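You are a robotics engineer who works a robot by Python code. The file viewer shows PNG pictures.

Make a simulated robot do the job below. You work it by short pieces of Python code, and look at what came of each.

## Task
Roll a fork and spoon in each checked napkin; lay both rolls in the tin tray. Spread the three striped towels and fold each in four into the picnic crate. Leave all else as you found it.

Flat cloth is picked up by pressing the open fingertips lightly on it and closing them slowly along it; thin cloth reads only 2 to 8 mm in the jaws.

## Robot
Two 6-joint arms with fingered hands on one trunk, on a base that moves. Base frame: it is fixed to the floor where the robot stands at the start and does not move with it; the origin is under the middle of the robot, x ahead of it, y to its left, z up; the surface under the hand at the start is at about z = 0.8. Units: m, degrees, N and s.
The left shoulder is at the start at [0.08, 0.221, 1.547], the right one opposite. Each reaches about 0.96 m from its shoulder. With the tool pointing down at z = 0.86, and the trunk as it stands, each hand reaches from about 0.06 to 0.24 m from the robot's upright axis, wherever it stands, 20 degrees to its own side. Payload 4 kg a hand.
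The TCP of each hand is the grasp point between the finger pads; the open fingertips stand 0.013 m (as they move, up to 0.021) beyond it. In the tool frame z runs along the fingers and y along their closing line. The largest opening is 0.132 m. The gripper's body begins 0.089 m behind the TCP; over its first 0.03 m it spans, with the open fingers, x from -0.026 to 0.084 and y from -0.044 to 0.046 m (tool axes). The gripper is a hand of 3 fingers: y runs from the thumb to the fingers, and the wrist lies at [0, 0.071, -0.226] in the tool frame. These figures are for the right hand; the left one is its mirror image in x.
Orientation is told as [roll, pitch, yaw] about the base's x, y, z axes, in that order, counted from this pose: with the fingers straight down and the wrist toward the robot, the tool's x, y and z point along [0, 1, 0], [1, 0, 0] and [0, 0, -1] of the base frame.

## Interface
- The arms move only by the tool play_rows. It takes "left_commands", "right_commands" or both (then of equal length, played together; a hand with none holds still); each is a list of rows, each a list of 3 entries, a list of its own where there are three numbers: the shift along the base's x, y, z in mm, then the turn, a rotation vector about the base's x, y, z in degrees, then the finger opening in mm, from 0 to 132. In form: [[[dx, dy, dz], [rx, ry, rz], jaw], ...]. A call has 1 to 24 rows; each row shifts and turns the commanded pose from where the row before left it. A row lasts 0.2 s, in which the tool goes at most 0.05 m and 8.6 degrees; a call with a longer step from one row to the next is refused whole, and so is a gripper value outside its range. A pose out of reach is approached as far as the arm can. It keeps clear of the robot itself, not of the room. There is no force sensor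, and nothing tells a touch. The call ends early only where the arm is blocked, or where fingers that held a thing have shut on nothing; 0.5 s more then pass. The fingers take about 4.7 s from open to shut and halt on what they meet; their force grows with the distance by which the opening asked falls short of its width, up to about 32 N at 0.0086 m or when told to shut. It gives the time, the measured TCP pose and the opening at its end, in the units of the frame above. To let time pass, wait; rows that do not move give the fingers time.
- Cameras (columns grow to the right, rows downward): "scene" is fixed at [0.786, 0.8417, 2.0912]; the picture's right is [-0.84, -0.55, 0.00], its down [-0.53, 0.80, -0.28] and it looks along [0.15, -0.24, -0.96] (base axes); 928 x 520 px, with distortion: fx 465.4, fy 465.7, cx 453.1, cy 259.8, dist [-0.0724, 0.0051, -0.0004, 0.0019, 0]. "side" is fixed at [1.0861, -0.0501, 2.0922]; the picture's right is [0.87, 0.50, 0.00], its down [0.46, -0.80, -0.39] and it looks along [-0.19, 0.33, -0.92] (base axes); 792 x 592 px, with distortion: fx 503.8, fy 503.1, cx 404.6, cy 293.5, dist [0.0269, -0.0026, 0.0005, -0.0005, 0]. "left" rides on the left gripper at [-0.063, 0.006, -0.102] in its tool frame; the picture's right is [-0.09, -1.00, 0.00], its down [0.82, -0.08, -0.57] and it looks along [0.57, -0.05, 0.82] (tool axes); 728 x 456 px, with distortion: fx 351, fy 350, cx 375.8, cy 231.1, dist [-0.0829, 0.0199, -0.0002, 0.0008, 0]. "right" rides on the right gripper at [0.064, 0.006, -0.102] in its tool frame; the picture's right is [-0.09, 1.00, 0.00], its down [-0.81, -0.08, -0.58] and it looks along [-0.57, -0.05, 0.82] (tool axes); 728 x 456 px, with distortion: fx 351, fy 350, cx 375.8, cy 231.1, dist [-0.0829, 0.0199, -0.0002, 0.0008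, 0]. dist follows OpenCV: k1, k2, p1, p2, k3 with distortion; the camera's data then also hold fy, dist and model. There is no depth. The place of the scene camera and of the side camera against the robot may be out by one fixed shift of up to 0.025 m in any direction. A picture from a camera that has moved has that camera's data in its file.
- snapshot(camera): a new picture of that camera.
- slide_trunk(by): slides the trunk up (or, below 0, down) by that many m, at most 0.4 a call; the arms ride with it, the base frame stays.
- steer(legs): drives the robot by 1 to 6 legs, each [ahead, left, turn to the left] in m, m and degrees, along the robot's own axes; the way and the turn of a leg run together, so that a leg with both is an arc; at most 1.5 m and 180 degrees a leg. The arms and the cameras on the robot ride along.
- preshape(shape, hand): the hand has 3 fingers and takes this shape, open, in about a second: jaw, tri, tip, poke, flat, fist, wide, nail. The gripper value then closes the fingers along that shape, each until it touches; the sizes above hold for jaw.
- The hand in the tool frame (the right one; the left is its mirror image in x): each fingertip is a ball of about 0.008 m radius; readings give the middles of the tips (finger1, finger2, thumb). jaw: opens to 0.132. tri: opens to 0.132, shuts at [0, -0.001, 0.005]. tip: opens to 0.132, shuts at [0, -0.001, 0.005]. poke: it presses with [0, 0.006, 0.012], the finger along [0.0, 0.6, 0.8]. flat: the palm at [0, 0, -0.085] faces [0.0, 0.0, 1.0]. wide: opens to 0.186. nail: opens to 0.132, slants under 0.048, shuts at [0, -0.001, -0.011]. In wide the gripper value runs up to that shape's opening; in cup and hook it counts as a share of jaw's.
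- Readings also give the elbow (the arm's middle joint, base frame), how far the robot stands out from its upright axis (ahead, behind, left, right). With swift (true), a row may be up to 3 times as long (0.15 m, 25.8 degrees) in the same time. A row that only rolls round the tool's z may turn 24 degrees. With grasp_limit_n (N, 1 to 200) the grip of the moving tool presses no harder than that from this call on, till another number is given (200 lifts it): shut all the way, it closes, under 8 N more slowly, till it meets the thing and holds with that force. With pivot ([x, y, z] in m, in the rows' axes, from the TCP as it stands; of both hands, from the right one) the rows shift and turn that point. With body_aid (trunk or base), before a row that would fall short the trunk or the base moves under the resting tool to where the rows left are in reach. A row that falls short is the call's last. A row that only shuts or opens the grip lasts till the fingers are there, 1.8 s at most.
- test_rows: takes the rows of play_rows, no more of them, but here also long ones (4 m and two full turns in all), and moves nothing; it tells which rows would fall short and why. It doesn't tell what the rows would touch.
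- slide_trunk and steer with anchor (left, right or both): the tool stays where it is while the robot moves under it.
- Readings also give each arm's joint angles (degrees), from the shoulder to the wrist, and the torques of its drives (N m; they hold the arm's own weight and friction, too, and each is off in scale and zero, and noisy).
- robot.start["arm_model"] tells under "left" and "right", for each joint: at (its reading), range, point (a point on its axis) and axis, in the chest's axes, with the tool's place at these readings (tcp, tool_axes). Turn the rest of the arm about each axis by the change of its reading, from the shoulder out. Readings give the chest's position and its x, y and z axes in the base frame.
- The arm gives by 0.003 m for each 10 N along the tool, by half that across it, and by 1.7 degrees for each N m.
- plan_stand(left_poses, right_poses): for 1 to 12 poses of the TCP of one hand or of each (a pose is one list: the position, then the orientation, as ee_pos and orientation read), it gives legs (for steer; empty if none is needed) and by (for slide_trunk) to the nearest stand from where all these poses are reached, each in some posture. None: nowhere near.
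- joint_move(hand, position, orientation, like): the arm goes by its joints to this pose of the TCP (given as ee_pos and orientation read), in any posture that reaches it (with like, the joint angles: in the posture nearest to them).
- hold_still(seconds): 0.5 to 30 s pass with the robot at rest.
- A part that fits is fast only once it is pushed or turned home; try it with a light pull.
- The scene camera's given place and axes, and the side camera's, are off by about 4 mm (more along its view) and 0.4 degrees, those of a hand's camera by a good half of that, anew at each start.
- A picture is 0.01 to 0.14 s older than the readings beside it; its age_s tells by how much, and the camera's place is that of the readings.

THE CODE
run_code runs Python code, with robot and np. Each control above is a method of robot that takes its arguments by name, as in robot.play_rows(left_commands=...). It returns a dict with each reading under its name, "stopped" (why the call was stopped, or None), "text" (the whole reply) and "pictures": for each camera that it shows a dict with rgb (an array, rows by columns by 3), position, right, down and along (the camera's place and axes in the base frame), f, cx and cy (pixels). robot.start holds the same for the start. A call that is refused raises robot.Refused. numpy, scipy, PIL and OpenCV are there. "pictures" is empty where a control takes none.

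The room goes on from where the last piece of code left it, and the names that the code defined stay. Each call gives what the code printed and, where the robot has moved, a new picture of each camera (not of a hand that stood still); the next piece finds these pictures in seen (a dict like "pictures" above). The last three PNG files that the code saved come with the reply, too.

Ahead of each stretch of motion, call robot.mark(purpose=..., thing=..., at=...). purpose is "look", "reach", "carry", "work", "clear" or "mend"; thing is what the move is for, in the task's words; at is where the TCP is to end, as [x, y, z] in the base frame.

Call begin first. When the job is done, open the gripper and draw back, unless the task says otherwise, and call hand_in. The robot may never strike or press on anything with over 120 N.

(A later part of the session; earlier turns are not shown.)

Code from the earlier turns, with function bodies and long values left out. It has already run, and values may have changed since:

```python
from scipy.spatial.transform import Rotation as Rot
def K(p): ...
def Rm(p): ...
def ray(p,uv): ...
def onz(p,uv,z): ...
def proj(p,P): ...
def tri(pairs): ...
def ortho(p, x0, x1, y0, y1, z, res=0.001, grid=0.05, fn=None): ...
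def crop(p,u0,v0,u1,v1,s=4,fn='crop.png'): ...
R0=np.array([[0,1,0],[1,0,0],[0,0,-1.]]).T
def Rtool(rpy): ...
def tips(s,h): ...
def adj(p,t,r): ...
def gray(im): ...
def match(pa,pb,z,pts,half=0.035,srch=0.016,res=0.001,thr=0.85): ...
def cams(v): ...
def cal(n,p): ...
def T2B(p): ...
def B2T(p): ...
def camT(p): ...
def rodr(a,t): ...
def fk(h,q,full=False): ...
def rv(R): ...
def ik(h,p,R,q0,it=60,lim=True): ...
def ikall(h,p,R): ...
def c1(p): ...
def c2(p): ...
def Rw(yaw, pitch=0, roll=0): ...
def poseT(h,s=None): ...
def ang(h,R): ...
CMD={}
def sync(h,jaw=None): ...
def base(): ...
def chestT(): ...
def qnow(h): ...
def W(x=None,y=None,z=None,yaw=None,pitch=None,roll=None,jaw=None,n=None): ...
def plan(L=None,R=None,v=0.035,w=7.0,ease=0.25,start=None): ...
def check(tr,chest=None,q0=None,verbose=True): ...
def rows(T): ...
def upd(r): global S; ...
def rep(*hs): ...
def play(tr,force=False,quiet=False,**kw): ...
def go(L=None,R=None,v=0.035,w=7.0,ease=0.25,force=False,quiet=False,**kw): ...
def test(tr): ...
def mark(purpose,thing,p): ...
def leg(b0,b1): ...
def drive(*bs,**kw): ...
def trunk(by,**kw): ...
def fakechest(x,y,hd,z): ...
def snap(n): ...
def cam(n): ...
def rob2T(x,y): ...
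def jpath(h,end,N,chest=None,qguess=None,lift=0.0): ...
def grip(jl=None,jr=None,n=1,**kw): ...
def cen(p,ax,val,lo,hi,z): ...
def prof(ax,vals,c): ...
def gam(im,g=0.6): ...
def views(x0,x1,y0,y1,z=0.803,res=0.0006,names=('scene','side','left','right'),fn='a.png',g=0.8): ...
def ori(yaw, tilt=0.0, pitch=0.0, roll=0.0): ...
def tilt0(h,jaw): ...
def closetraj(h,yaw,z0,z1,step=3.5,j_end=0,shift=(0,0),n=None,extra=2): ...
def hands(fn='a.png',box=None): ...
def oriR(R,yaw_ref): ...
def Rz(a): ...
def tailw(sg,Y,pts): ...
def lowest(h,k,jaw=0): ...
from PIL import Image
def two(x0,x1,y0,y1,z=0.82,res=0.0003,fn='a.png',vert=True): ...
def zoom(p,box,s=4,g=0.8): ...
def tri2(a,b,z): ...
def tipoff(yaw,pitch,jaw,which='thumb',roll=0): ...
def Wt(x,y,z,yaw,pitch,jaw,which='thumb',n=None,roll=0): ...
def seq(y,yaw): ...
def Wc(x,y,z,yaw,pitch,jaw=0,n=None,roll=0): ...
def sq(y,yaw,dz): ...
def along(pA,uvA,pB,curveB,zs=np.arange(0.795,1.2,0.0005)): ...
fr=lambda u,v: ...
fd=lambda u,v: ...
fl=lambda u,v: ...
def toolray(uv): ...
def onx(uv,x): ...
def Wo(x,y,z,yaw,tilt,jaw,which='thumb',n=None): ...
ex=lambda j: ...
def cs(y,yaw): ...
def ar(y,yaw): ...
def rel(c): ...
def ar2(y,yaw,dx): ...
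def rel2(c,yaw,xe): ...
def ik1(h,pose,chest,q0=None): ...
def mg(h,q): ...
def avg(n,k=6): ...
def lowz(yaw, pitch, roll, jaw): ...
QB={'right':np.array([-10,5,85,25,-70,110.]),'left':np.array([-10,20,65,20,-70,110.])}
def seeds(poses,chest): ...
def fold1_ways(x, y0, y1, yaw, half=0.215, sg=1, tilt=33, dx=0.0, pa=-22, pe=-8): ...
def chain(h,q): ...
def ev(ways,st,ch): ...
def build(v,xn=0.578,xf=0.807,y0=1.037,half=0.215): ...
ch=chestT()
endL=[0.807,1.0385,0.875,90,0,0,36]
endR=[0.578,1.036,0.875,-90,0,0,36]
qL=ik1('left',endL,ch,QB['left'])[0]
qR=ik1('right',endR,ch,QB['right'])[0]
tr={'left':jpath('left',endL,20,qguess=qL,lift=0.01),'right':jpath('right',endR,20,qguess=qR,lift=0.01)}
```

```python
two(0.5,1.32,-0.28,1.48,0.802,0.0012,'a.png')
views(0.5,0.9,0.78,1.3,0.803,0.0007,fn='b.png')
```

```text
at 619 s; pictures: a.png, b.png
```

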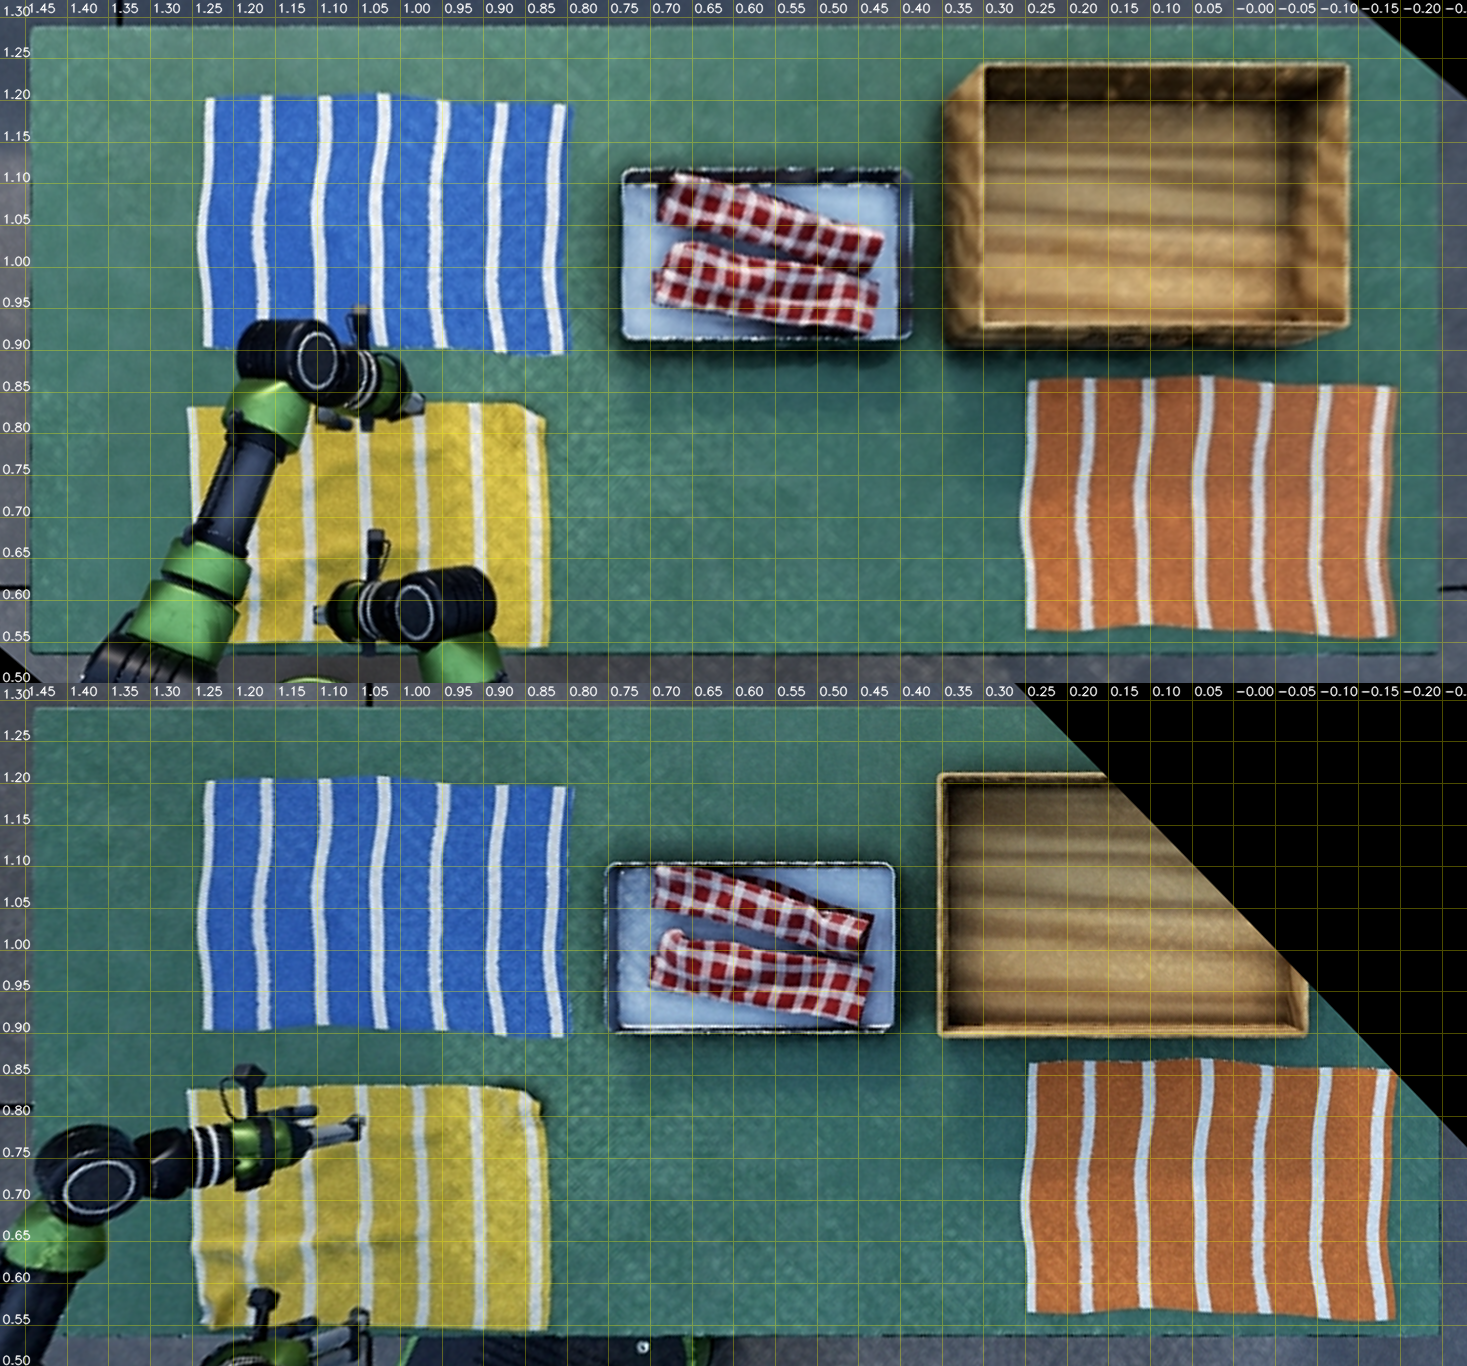

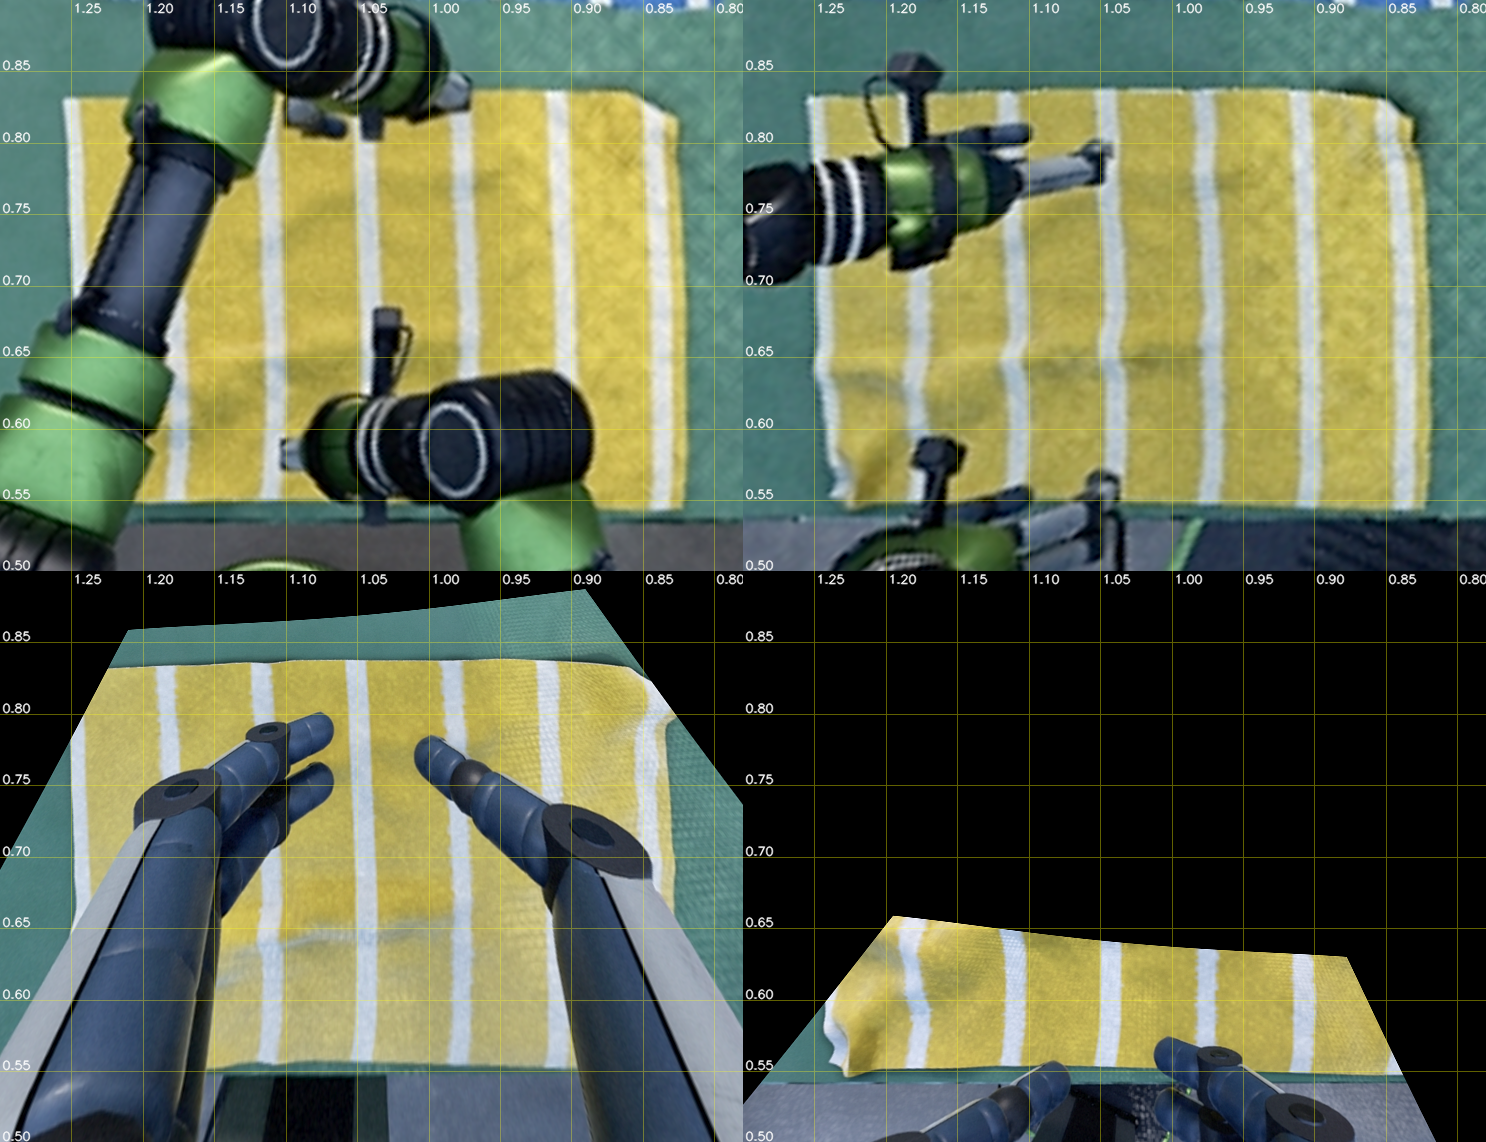

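```python
mark('reach','yellow striped towel',[0.807,1.0385,0.811])
go([W(0.807,1.0385,0.825),W(0.807,1.0385,0.8105,**ori(90,tilt0('left',36)),n=2)],[W(0.578,1.036,0.825),W(0.578,1.036,0.8105,**ori(-90,tilt0('right',36)),n=2)],v=0.025,quiet=True)
rep()
play({'left':closetraj('left',90,0.8105,0.8115),'right':closetraj('right',-90,0.8105,0.8115)},quiet=True,grasp_limit_n=13)
rep()
hands('a.png')
```

```text
left T [0.8066, 1.0366, 0.8149] [90.2, -0.1, 1.4] err mm [-0.4, -1.9, 4.4] grip 0.0355 tips [[-0.0122, 0.0253, 0.0045], [0.0118, 0.0263, 0.0043], [0.0007, -0.0258, 0.0034]] q [4.0, 16.0, 55.0, 41.0, -62.0, 94.0] tau [2.23, 9.4, -0.22, 2.04, -0.44, 0.72, -0.08]
right T [0.5788, 1.0365, 0.8148] [-89.9, -0.4, -0.3] err mm [0.8, 0.5, 4.3] grip 0.0363 tips [[0.0123, 0.0263, 0.0051], [-0.0116, 0.0255, 0.0046], [-0.0007, -0.0267, 0.0046]] q [-40.0, 5.0, 69.0, 42.0, -68.0, 91.0] tau [-0.16, 0.75, 1.0, 4.82, 0.03, 0.4, -0.4]
base [0.2177, 1.097, -24.7] chest z 1.5398 t 620.9
left T [0.8069, 1.0378, 0.8127] [90.3, 0.2, 3.9] err mm [-0.1, -0.7, 1.2] grip 0.0066 tips [[-0.0122, 0.0058, 0.0033], [0.0114, 0.0069, 0.0029], [0.0006, -0.0069, 0.0003]] q [3.0, 16.0, 55.0, 38.0, -62.0, 96.0] tau [1.31, 12.48, -0.13, 5.59, 0.17, 0.2, 0.11]
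right T [0.5788, 1.0358, 0.8126] [-89.9, -0.0, -2.2] err mm [0.8, -0.2, 1.1] grip 0.0082 tips [[0.0115, 0.0065, 0.003], [-0.012, 0.0079, 0.0037], [0.0004, -0.0059, -0.0007]] q [-42.0, 6.0, 69.0, 39.0, -67.0, 93.0] tau [-0.24, 1.84, 1.03, 6.67, 0.16, 0.16, -0.38]
base [0.2177, 1.097, -24.7] chest z 1.5395 t 623.8
at 624 s; pictures: scene, right, left, side, a.png
```

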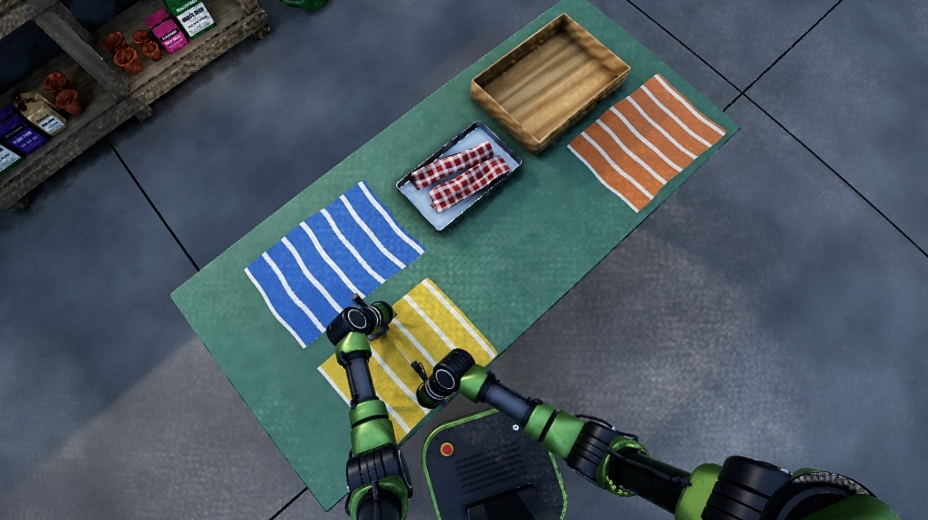

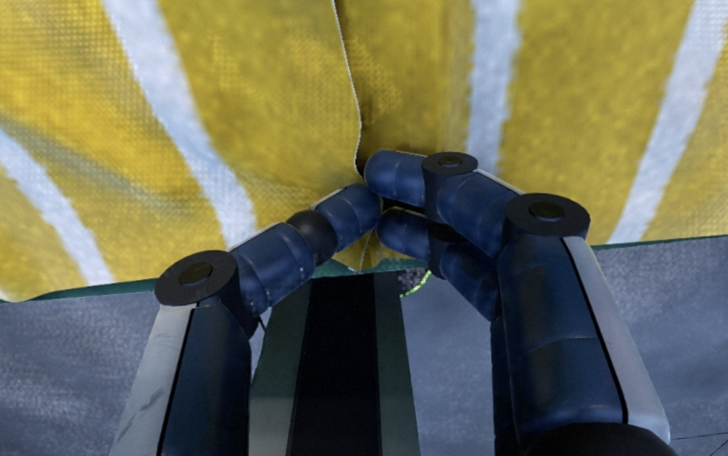

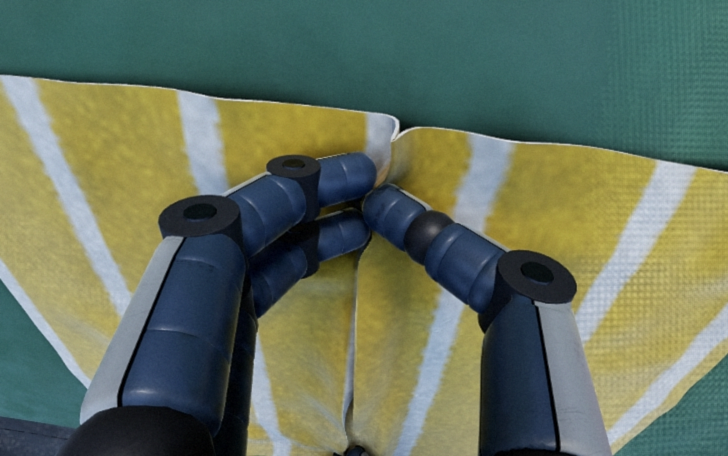

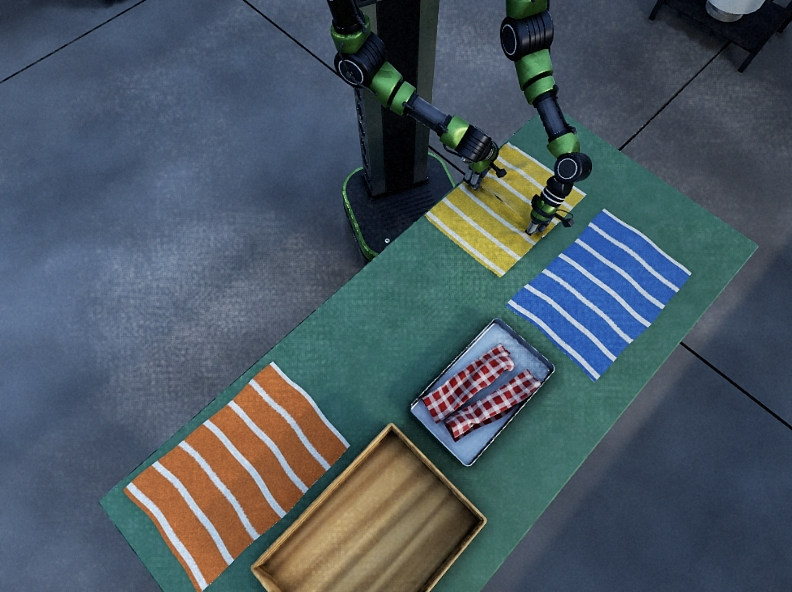

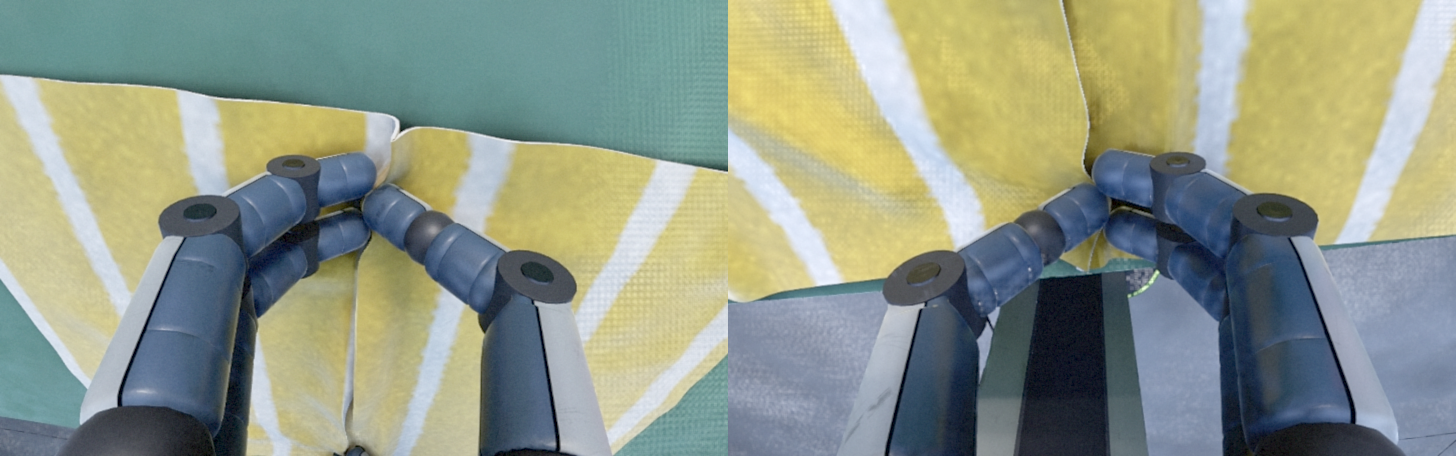

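```python
y0=1.037;y1=1.057
uL,dL=fold1_ways(0.808,y0,y1,90,0.215,dx=0.02,pa=-16,pe=-10,tilt=32);uR,dR=fold1_ways(0.577,y0,y1,-90,0.215,dx=0.02,pa=-30,pe=-10,tilt=32)
for h in CMD: CMD[h][6]=0
mark('work','yellow striped towel',uL[-1]['v'][:3])
go(uL,uR,v=0.028)
rep()
hands('a.png')
two(0.5,0.95,0.6,1.3,0.802,0.0007,'b.png')
```

```text
left 16 rows err 0.0001 margin [87.0, 77.0, 51.0, 122.0, 46.0, 45.0] maxstep 7.0 end [-20.0, 26.0, 78.0, 20.0, -66.0, 127.0]
right 16 rows err 0.0001 margin [66.0, 52.0, 27.0, 116.0, 19.0, 78.0] maxstep 8.0 end [-3.0, -10.0, 119.0, 48.0, -96.0, 68.0]
arm gap (axes) 0.159
STOPPED: stopped in row 12 (right hand): the held thing left the tool; the commanded pose is now the measured one
time: 626.9
left_ee_pos: [1.0283, 0.6581, 1.0183]
left_orientation: [-15.6, -0.3, 75.1]
left_grip_width: 0.0039
left_shape: jaw
left_fingertips: [[-0.0118, 0.0057, 0.0037], [0.0122, 0.0056, 0.0033], [0.0002, -0.0058, 0.0019]]
left_joint angles: [-12.9, 14.9, 0.0, 89.7, 23.9, -69.5, 120.7]
left_joint torques: [1.47, 12.81, -0.21, 6.49, 0.52, 0.79, -0.03]
left_elbow: [0.779, 1.013, 1.187]
right_ee_pos: [0.8055, 0.7183, 1.018]
right_orientation: [29.4, 0.0, -105.1]
right_grip_width: 0.0
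right_shape: jaw
right_fingertips: [[0.0118, 0.0046, 0.0046], [-0.0119, 0.0033, 0.0041], [-0.0004, -0.0049, 0.0
Traceback (most recent call last):
  File "code210", line 5, in <module>
    go(uL,uR,v=0.028)
    ~~^^^^^^^^^^^^^^^
  File "code9", line 95, in go
    def go(L=None,R=None,v=0.035,w=7.0,ease=0.25,force=False,quiet=False,**kw): return play(plan(L,R,v,w,ease),force,quiet,**kw)
                                                                                       ~~~~^^^^^^^^^^^^^^^^^^^^^^^^^^^^^^^^^^^^^
  File "code9", line 93, in play
    raise RuntimeError('stopped')
RuntimeError: stopped
at 627 s; pictures: scene, right, left, side
```

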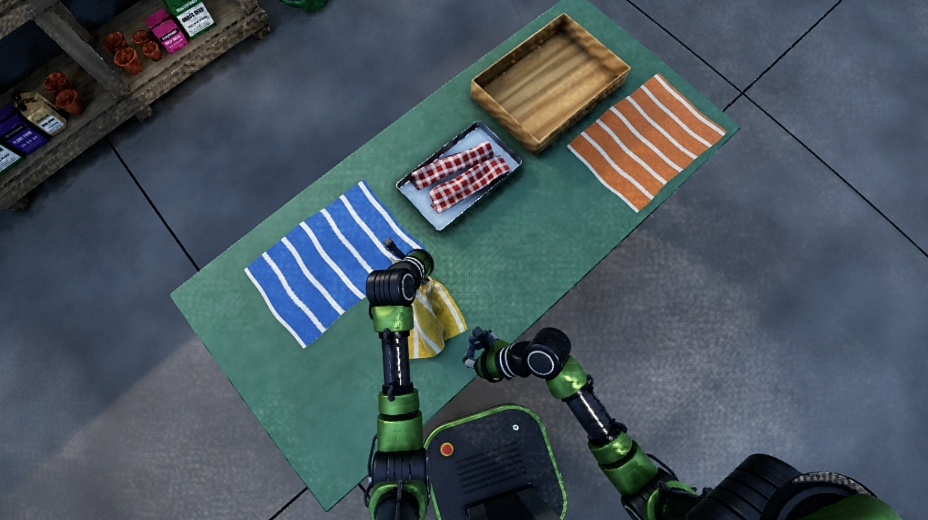

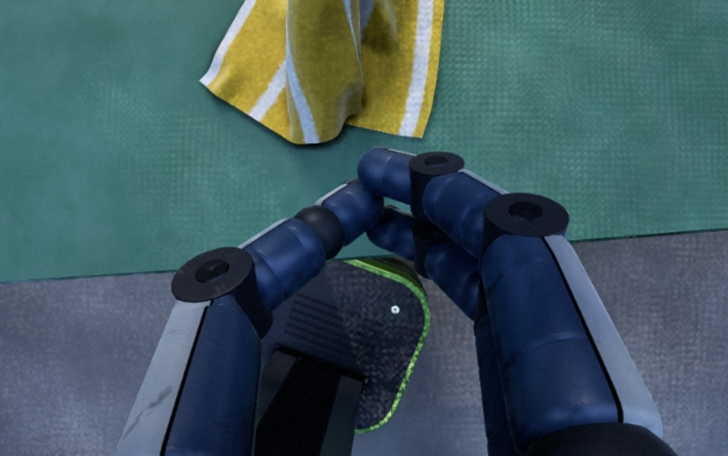

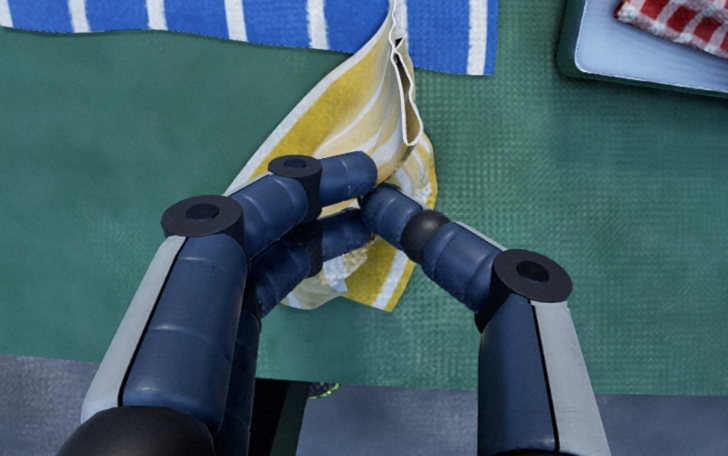

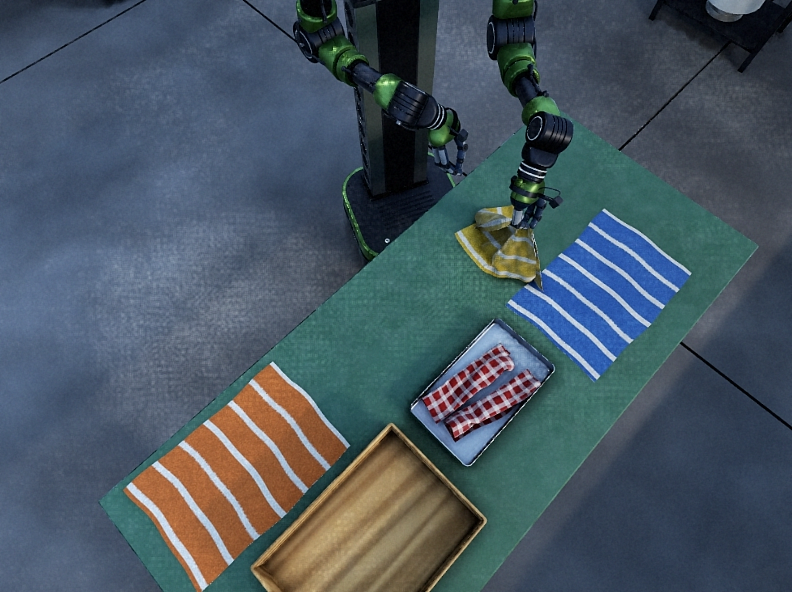

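```python
rep()
print(CMD)
views(0.55,1.0,0.7,1.15,0.803,0.0006,fn='a.png')
p=snap('side');q=snap('scene')
Image.fromarray(np.hstack([zoom(p,(440,180,580,310),6,0.8)[:780],zoom(q,(370,240,500,370),6,0.8)[:780]])).save('b.png')
```

```text
left T [0.8229, 0.9018, 1.0183] [90.1, -15.6, 0.3] err mm [0.0, 0.0, 0.0] grip 0.0039 tips [[-0.0118, 0.0057, 0.0037], [0.0122, 0.0056, 0.0033], [0.0002, -0.0058, 0.0019]] q [-13.0, 15.0, 90.0, 24.0, -70.0, 121.0] tau [1.47, 12.81, -0.21, 6.49, 0.52, 0.79, -0.03]
right T [0.5921, 0.9023, 1.018] [-90.1, -29.4, -0.1] err mm [0.0, 0.0, 0.0] grip 0.0 tips [[0.0118, 0.0046, 0.0046], [-0.0119, 0.0033, 0.0041], [-0.0004, -0.0049, 0.0038]] q [-19.0, -15.0, 119.0, 43.0, -82.0, 76.0] tau [-1.14, -1.03, 2.16, 9.34, 0.35, 0.47, -0.34]
base [0.2177, 1.097, -24.7] chest z 1.5395 t 626.9
{'left': array([  0.82293271,   0.90181941,   1.0183    ,  90.10382294,
       -15.59945204,   0.32791957,   0.        ]), 'right': array([ 5.92143533e-01,  9.02303262e-01,  1.01800000e+00, -9.01147823e+01,
       -2.93999508e+01, -5.63470574e-02,  0.00000000e+00])}
at 633 s; pictures: a.png, b.png
```

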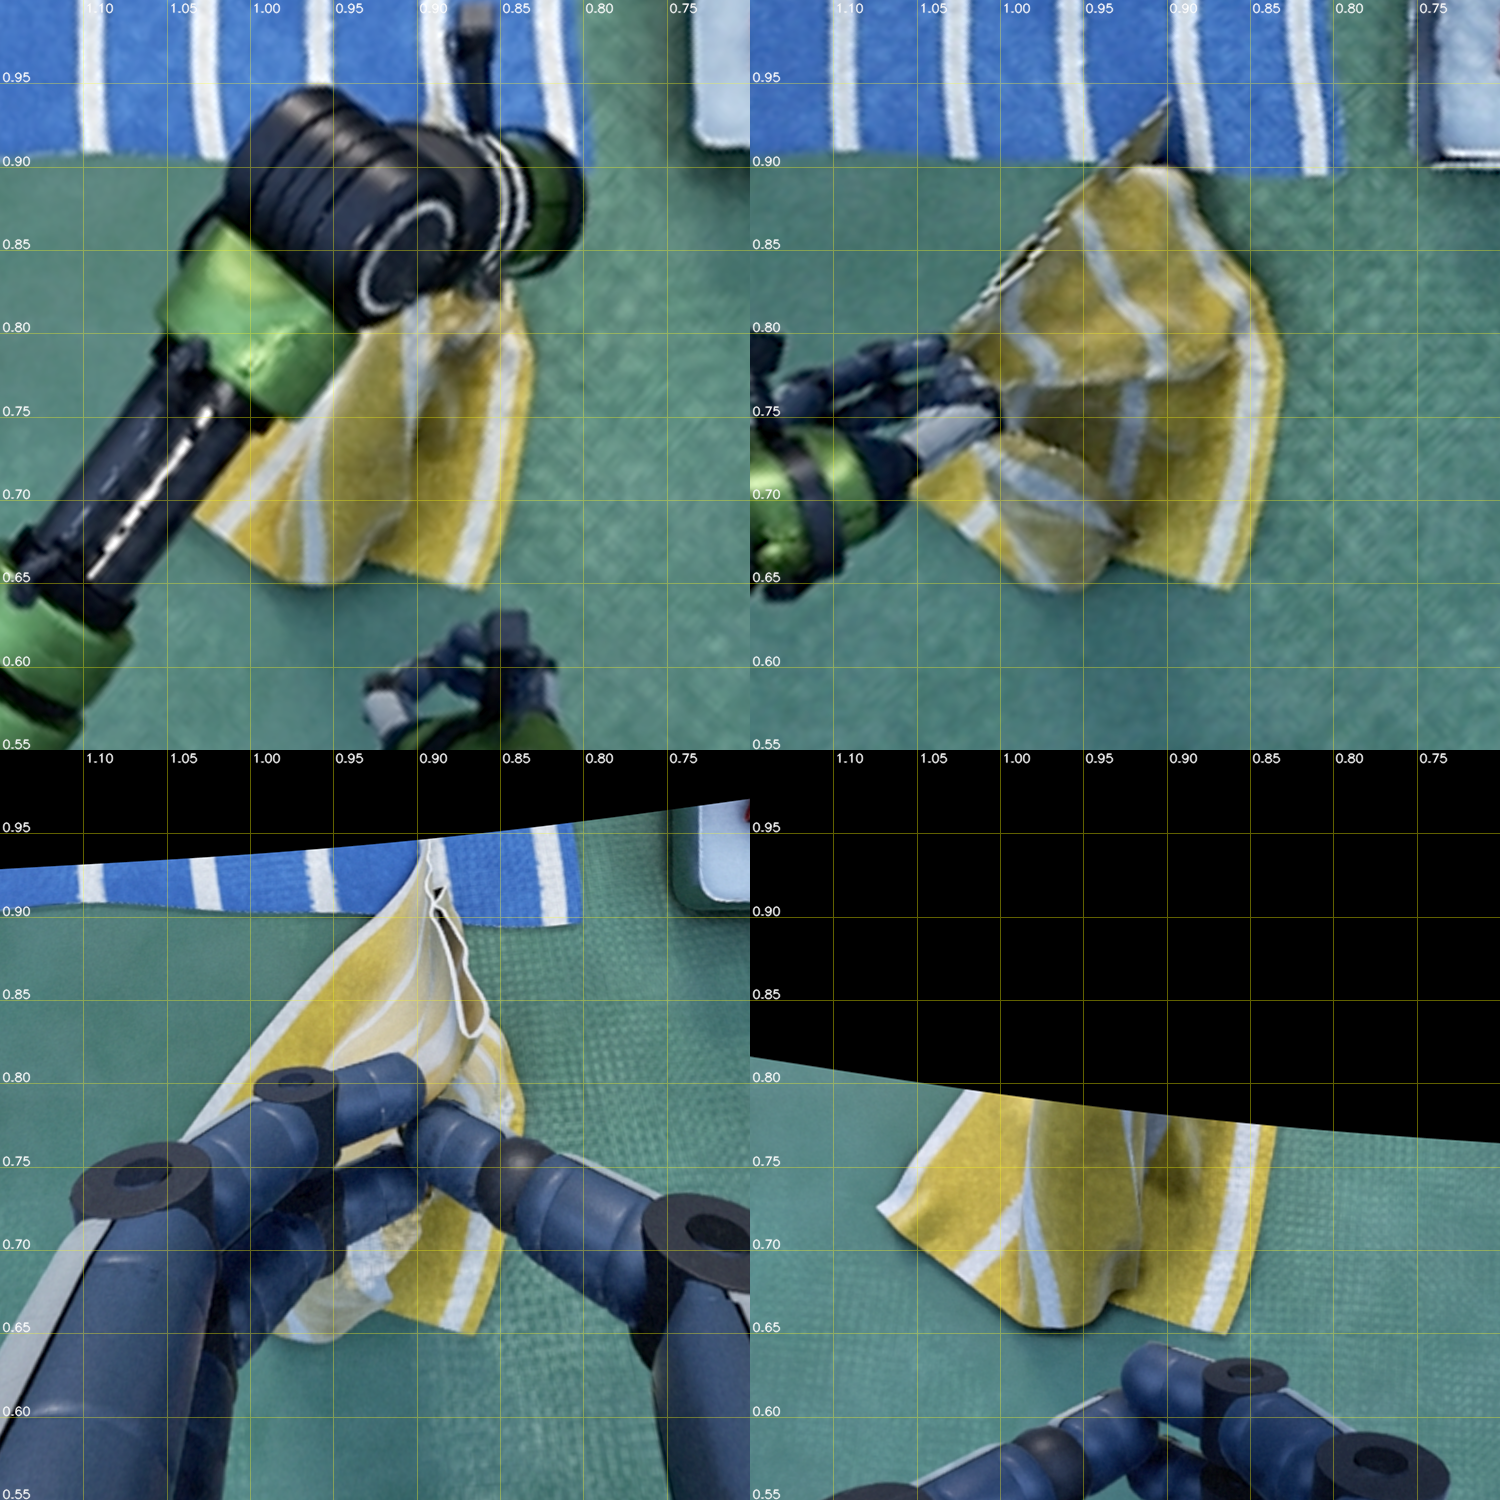

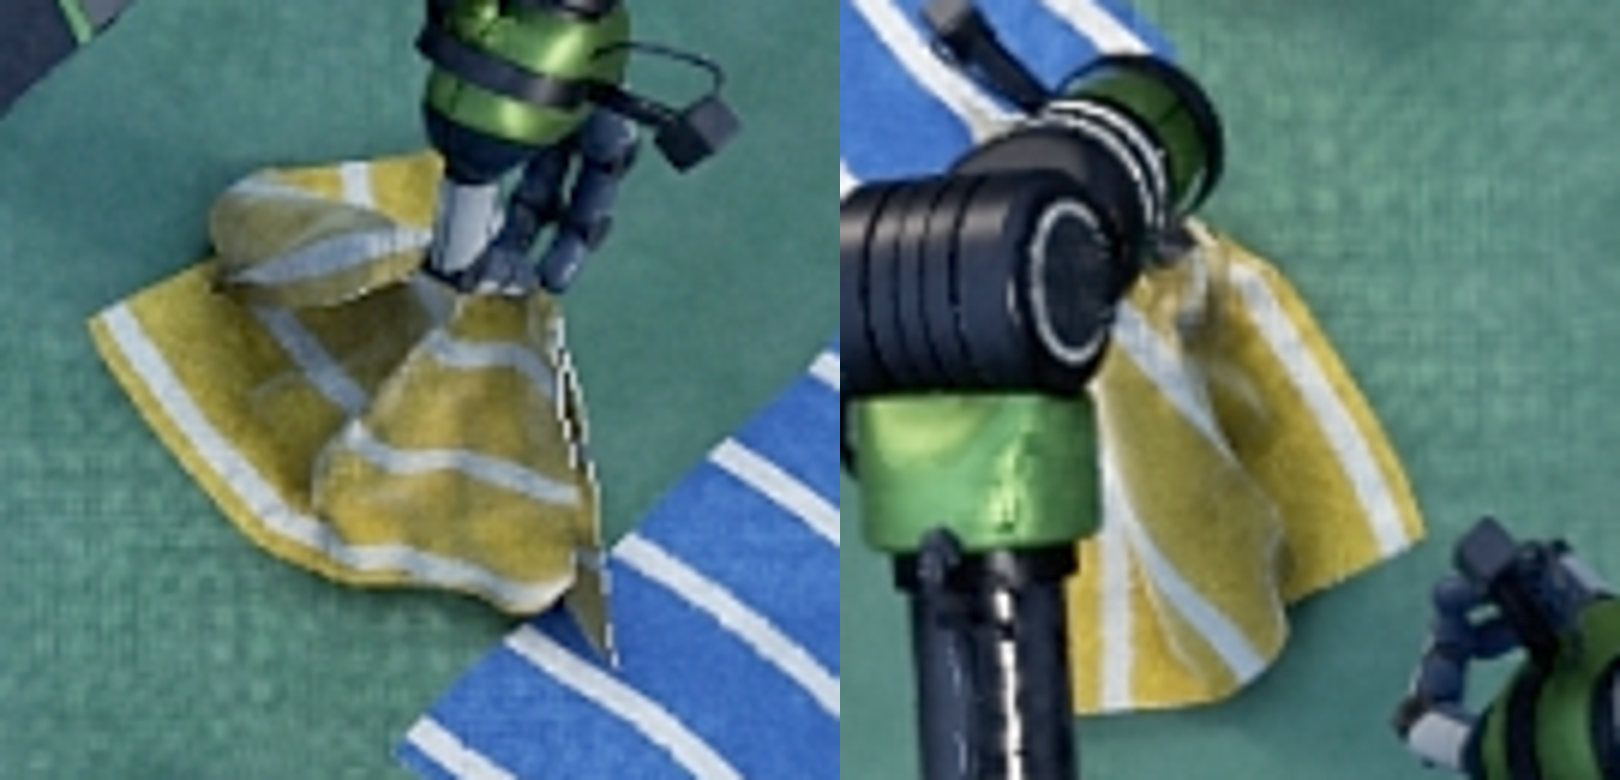

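```python
pr=snap('right');ps=snap('side');pc=snap('scene');pl=snap('left')
Image.fromarray(zoom(pr,(190,0,460,170),5,0.7)).save('a.png')
Image.fromarray(np.hstack([zoom(ps,(450,195,530,265),10,0.8),zoom(pc,(400,300,480,370),10,0.8)])).save('b.png')
Image.fromarray(zoom(pl,(250,180,450,330),6,0.7)).save('c.png')
```

```text
at 637 s; pictures: a.png, b.png, c.png
```

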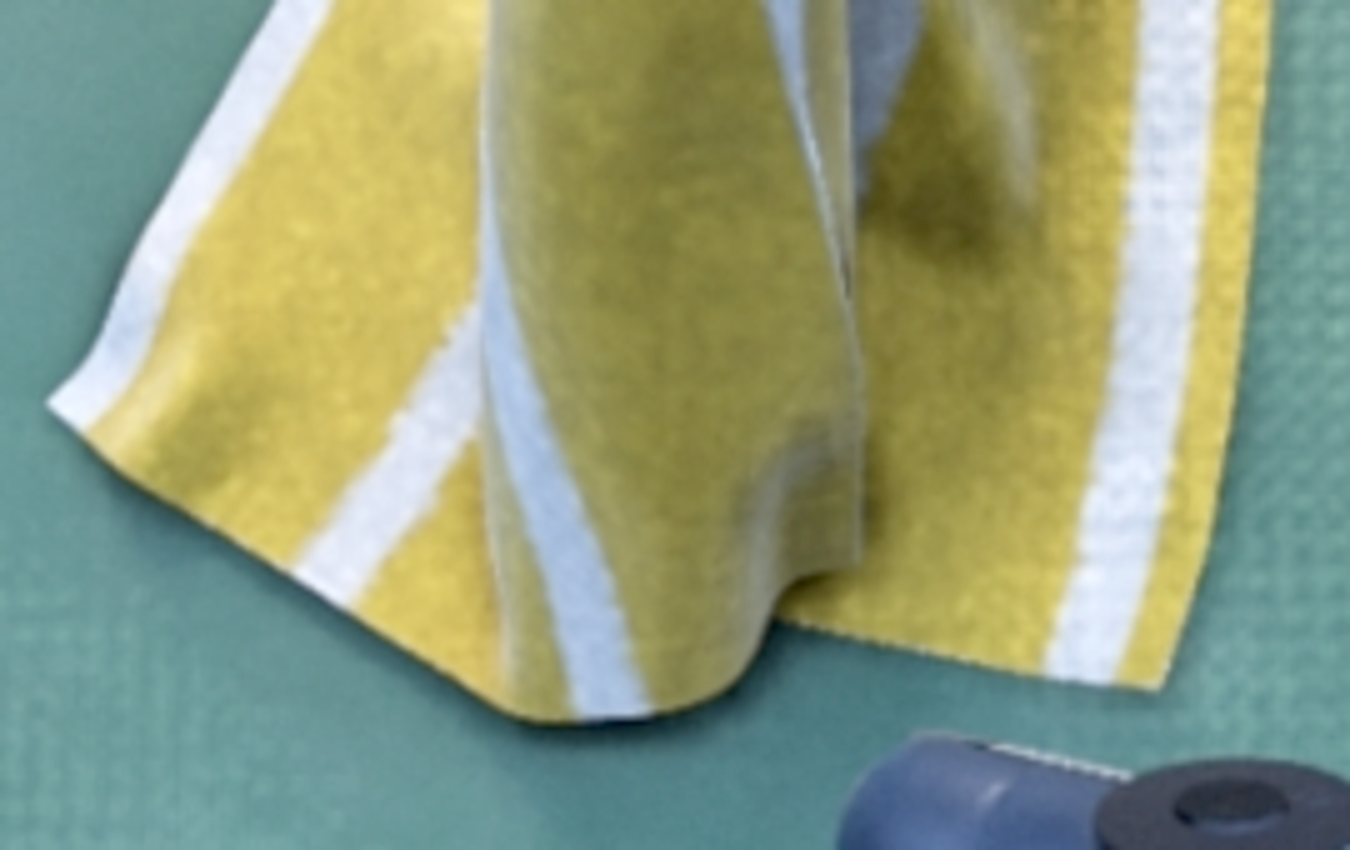

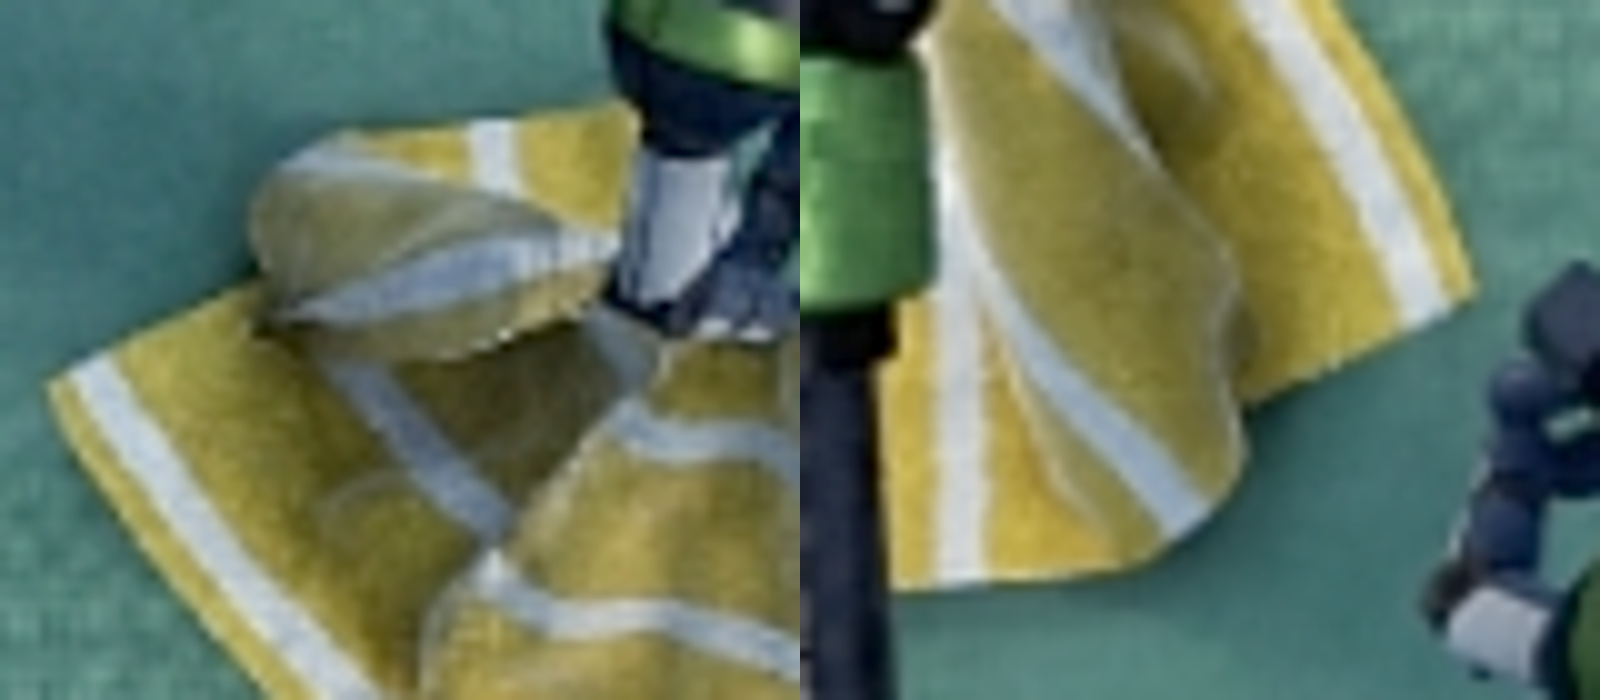

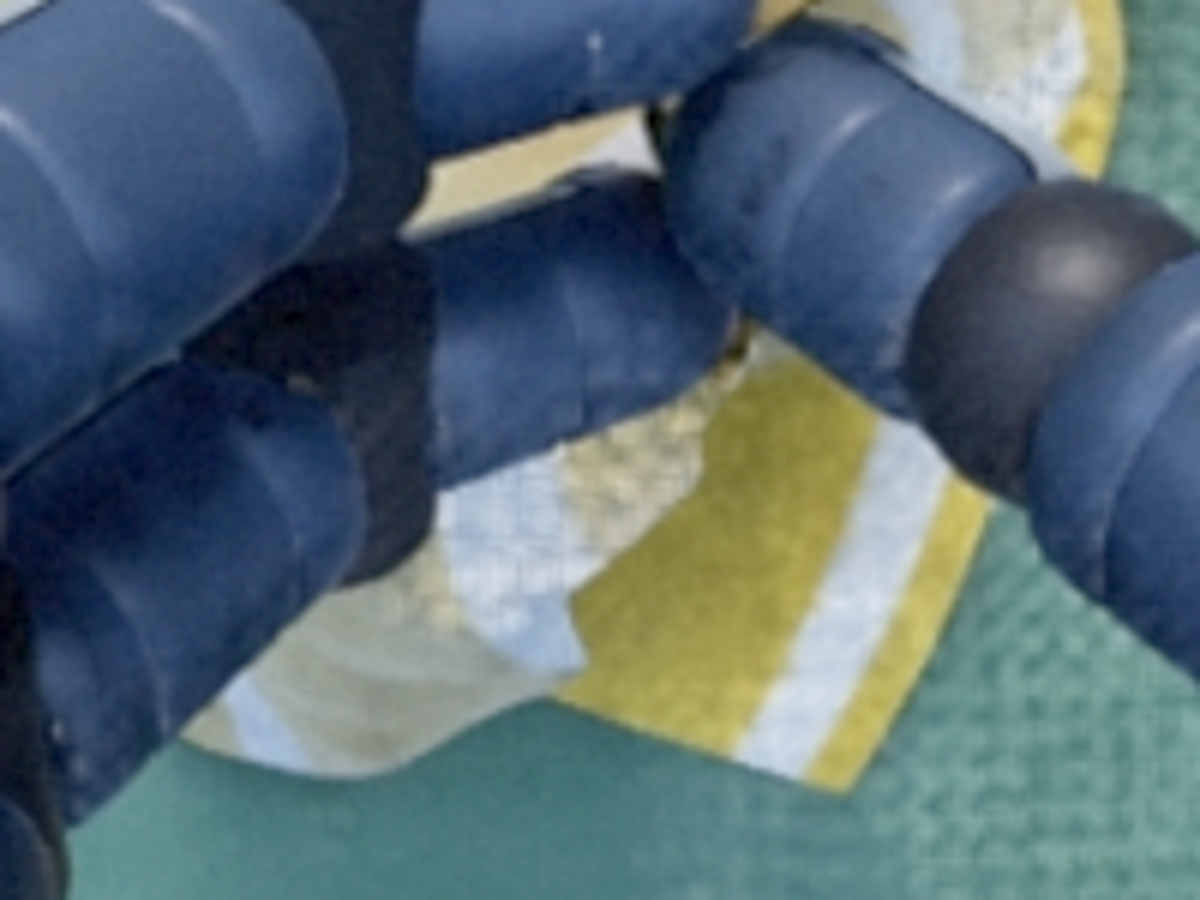

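```python
print('s3 end',tri([(pr,(312,143.6)),(pc,(439,352.5)),(ps,(479,211)),(pl,(295.8,307.5))]))
print('fin corner',tri([(pr,(362,112.4)),(pc,(445.5,335)),(ps,(475.5,228)),(pl,(347.5,290.8))]))
print('fin corner2',tri([(pr,(362,112.4)),(ps,(475.5,228))]))
print('NR corner',tri([(pr,(422.6,137.6)),(pc,(467.5,329.5)),(ps,(454.7,233.7)),(pl,(391,312))]))
print('NL corner',tri([(pr,(199.6,80.6)),(pc,(0,0))][:1]+[(pr,(199.6,80.6))]) if 0 else '')
# mid stripe: side samples vs. scene curve
def curve_match(pa,ua,pb,curve):
    cs=np.vstack([np.linspace(curve[i],curve[i+1],30) for i in range(len(curve)-1)])
    best=min(((tri([(pa,ua),(pb,tuple(c))])) for c in cs),key=lambda r:sum(r[1]))
    return best[0].round(4),np.round(best[1],4)
sc=np.array([(1010,0),(1065,60),(1120,120),(1160,170),(1215,240)]);sc=np.c_[400+(sc[:,0]-800)/10,300+sc[:,1]/10]
sc=np.vstack([[(416,288)],sc])
for u in [(300,318),(350,305),(400,292),(450,277),(500,262),(550,250),(600,245)]:
    print(u,curve_match(ps,(450+u[0]/10,195+u[1]/10),pc,sc))
rc=np.array([(780,0),(800,100),(825,200),(845,290),(858,400),(860,560)]);rc=np.c_[190+rc[:,0]/5,rc[:,1]/5]
for u in [(280,322),(300,318),(350,305),(400,292),(450,277)]:
    print('r',u,curve_match(ps,(450+u[0]/10,195+u[1]/10),pr,rc))
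```

```text
s3 end (array([0.64987349, 0.96512468, 0.81095325]), [0.0018835421612332045, 0.0033824422263193377, 0.0009658639981075468, 0.002183339968594678])
fin corner (array([0.67522646, 0.91659539, 0.80615123]), [0.0017197712299746168, 0.003547810887034906, 0.004392453405010128, 0.003632453992045662])
fin corner2 (array([0.6780533 , 0.91851627, 0.80126269]), [0.0005248091530949449, 0.0005248091530947748])
NR corner (array([0.64665226, 0.86313854, 0.80000111]), [0.002595998389701029, 0.003329684294437479, 0.0008542288132125055, 0.0013990239549553554])
NL corner 
(300, 318) (array([0.697 , 0.9091, 0.8424]), array([0.0002, 0.0002]))
(350, 305) (array([0.7104, 0.9102, 0.8644]), array([0.0001, 0.0001]))
(400, 292) (array([0.7233, 0.9112, 0.8855]), array([0.0001, 0.0001]))
(450, 277) (array([0.7354, 0.9128, 0.9058]), array([0., 0.]))
(500, 262) (array([0.7467, 0.9149, 0.9245]), array([0.0001, 0.0001]))
(550, 250) (array([0.7584, 0.9166, 0.942 ]), array([0., 0.]))
(600, 245) (array([0.772 , 0.9143, 0.963 ]), array([0., 0.]))
r (280, 322) (array([0.6872, 0.9159, 0.8201]), array([0.0001, 0.0001]))
r (300, 318) (array([0.6939, 0.9144, 0.8323]), array([0.0001, 0.0001]))
r (350, 305) (array([0.7086, 0.9134, 0.8584]), array([0.0001, 0.0001]))
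r (400, 292) (array([0.7213, 0.9153, 0.8783]), array([0.0001, 0.0001]))
r (450, 277) (array([0.7323, 0.9173, 0.8959]), array([0.0011, 0.0011]))
at 637 s; pictures: none, as the robot has not moved
```

```python
def eul(t,xd,y=-90):
    t=np.array(t,float);t/=np.linalg.norm(t);x=np.array(xd,float)-np.dot(xd,t)*t;x/=np.linalg.norm(x);R=np.c_[x,np.cross(t,x),t]
    a=Rot.from_matrix(R@R0.T).as_euler('zyx',degrees=True);a[0]+=360*np.round((y-a[0])/360);return a,R
d=np.array([0.52,0,0.854]);w_=np.array([0.854,0,-0.52]);u_=np.array([0,1.,0])
ch=chestT()
for b in (20,30,40):
  for a_ in (0,10,20):
    t=np.cos(np.radians(a_))*(np.cos(np.radians(b))*u_+np.sin(np.radians(b))*w_)-np.sin(np.radians(a_))*d
    a,R=eul(t,d);P=np.array([0.70,0.928,0.845])
    q,e=ik1('right',np.r_[P,a],ch,qnow('right'))
    p_,R_,A,Pp=fk('right',q,True)
    print(b,a_,a.round(),q.round(),round(e,4),mg('right',q).round(),'wrist z',[round((ch[0]+ch[1]@k)[2],3) for k in Pp[2:]],'low',round(P[2]+lowz(*a,36),4))
```

```text
20 0 [-33. -17.  79.] [  -5.   32.   11.   68. -113.  -20.] 0.123 [102.  92.   9.  96.   2. 152.] wrist z [np.float64(1.241), np.float64(1.135), np.float64(0.965), np.float64(0.969)] low 0.8162
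20 10 [-35. -11.  71.] [  -7.   36.    8.   59. -111.  -19.] 0.1113 [100.  88.   6. 105.   4. 153.] wrist z [np.float64(1.258), np.float64(1.153), np.float64(0.984), np.float64(0.979)] low 0.8183
20 20 [-36.  -6.  63.] [  -8.   39.    6.   52. -110.  -14.] 0.1028 [ 99.  85.   4. 112.   5. 158.] wrist z [np.float64(1.272), np.float64(1.167), np.float64(1.004), np.float64(0.992)] low 0.8206
30 0 [-35. -25.  73.] [  -5.   30.   12.   71. -107.  -19.] 0.0941 [102.  94.  10.  93.   8. 153.] wrist z [np.float64(1.236), np.float64(1.129), np.float64(0.957), np.float64(0.958)] low 0.8187
30 10 [-38. -19.  65.] [  -6.   35.    8.   62. -109.  -16.] 0.0963 [101.  89.   6. 102.   6. 156.] wrist z [np.float64(1.254), np.float64(1.147), np.float64(0.976), np.float64(0.972)] low 0.821
30 20 [-41. -13.  57.] [  -8.   38.    6.   56. -107.  -11.] 0.0866 [ 99.  86.   4. 108.   8. 161.] wrist z [np.float64(1.269), np.float64(1.164), np.float64(0.996), np.float64(0.985)] low 0.822
40 0 [-38. -33.  66.] [  -5.   31.    8.   74. -101.  -21.] 0.0707 [102.  93.   6.  90.  14. 151.] wrist z [np.float64(1.237), np.float64(1.128), np.float64(0.948), np.float64(0.947)] low 0.8217
40 10 [-43. -27.  58.] [ -6.  34.   8.  67. -99. -14.] 0.0572 [101.  90.   6.  97.  16. 158.] wrist z [np.float64(1.249), np.float64(1.142), np.float64(0.968), np.float64(0.958)] low 0.8229
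40 20 [-46. -20.  50.] [ -8.  38.   5.  61. -97.  -7.] 0.0477 [ 99.  86.   3. 103.  18. 165.] wrist z [np.float64(1.267), np.float64(1.161), np.float64(0.989), np.float64(0.973)] low 0.8234
at 637 s; pictures: none, as the robot has not moved
```

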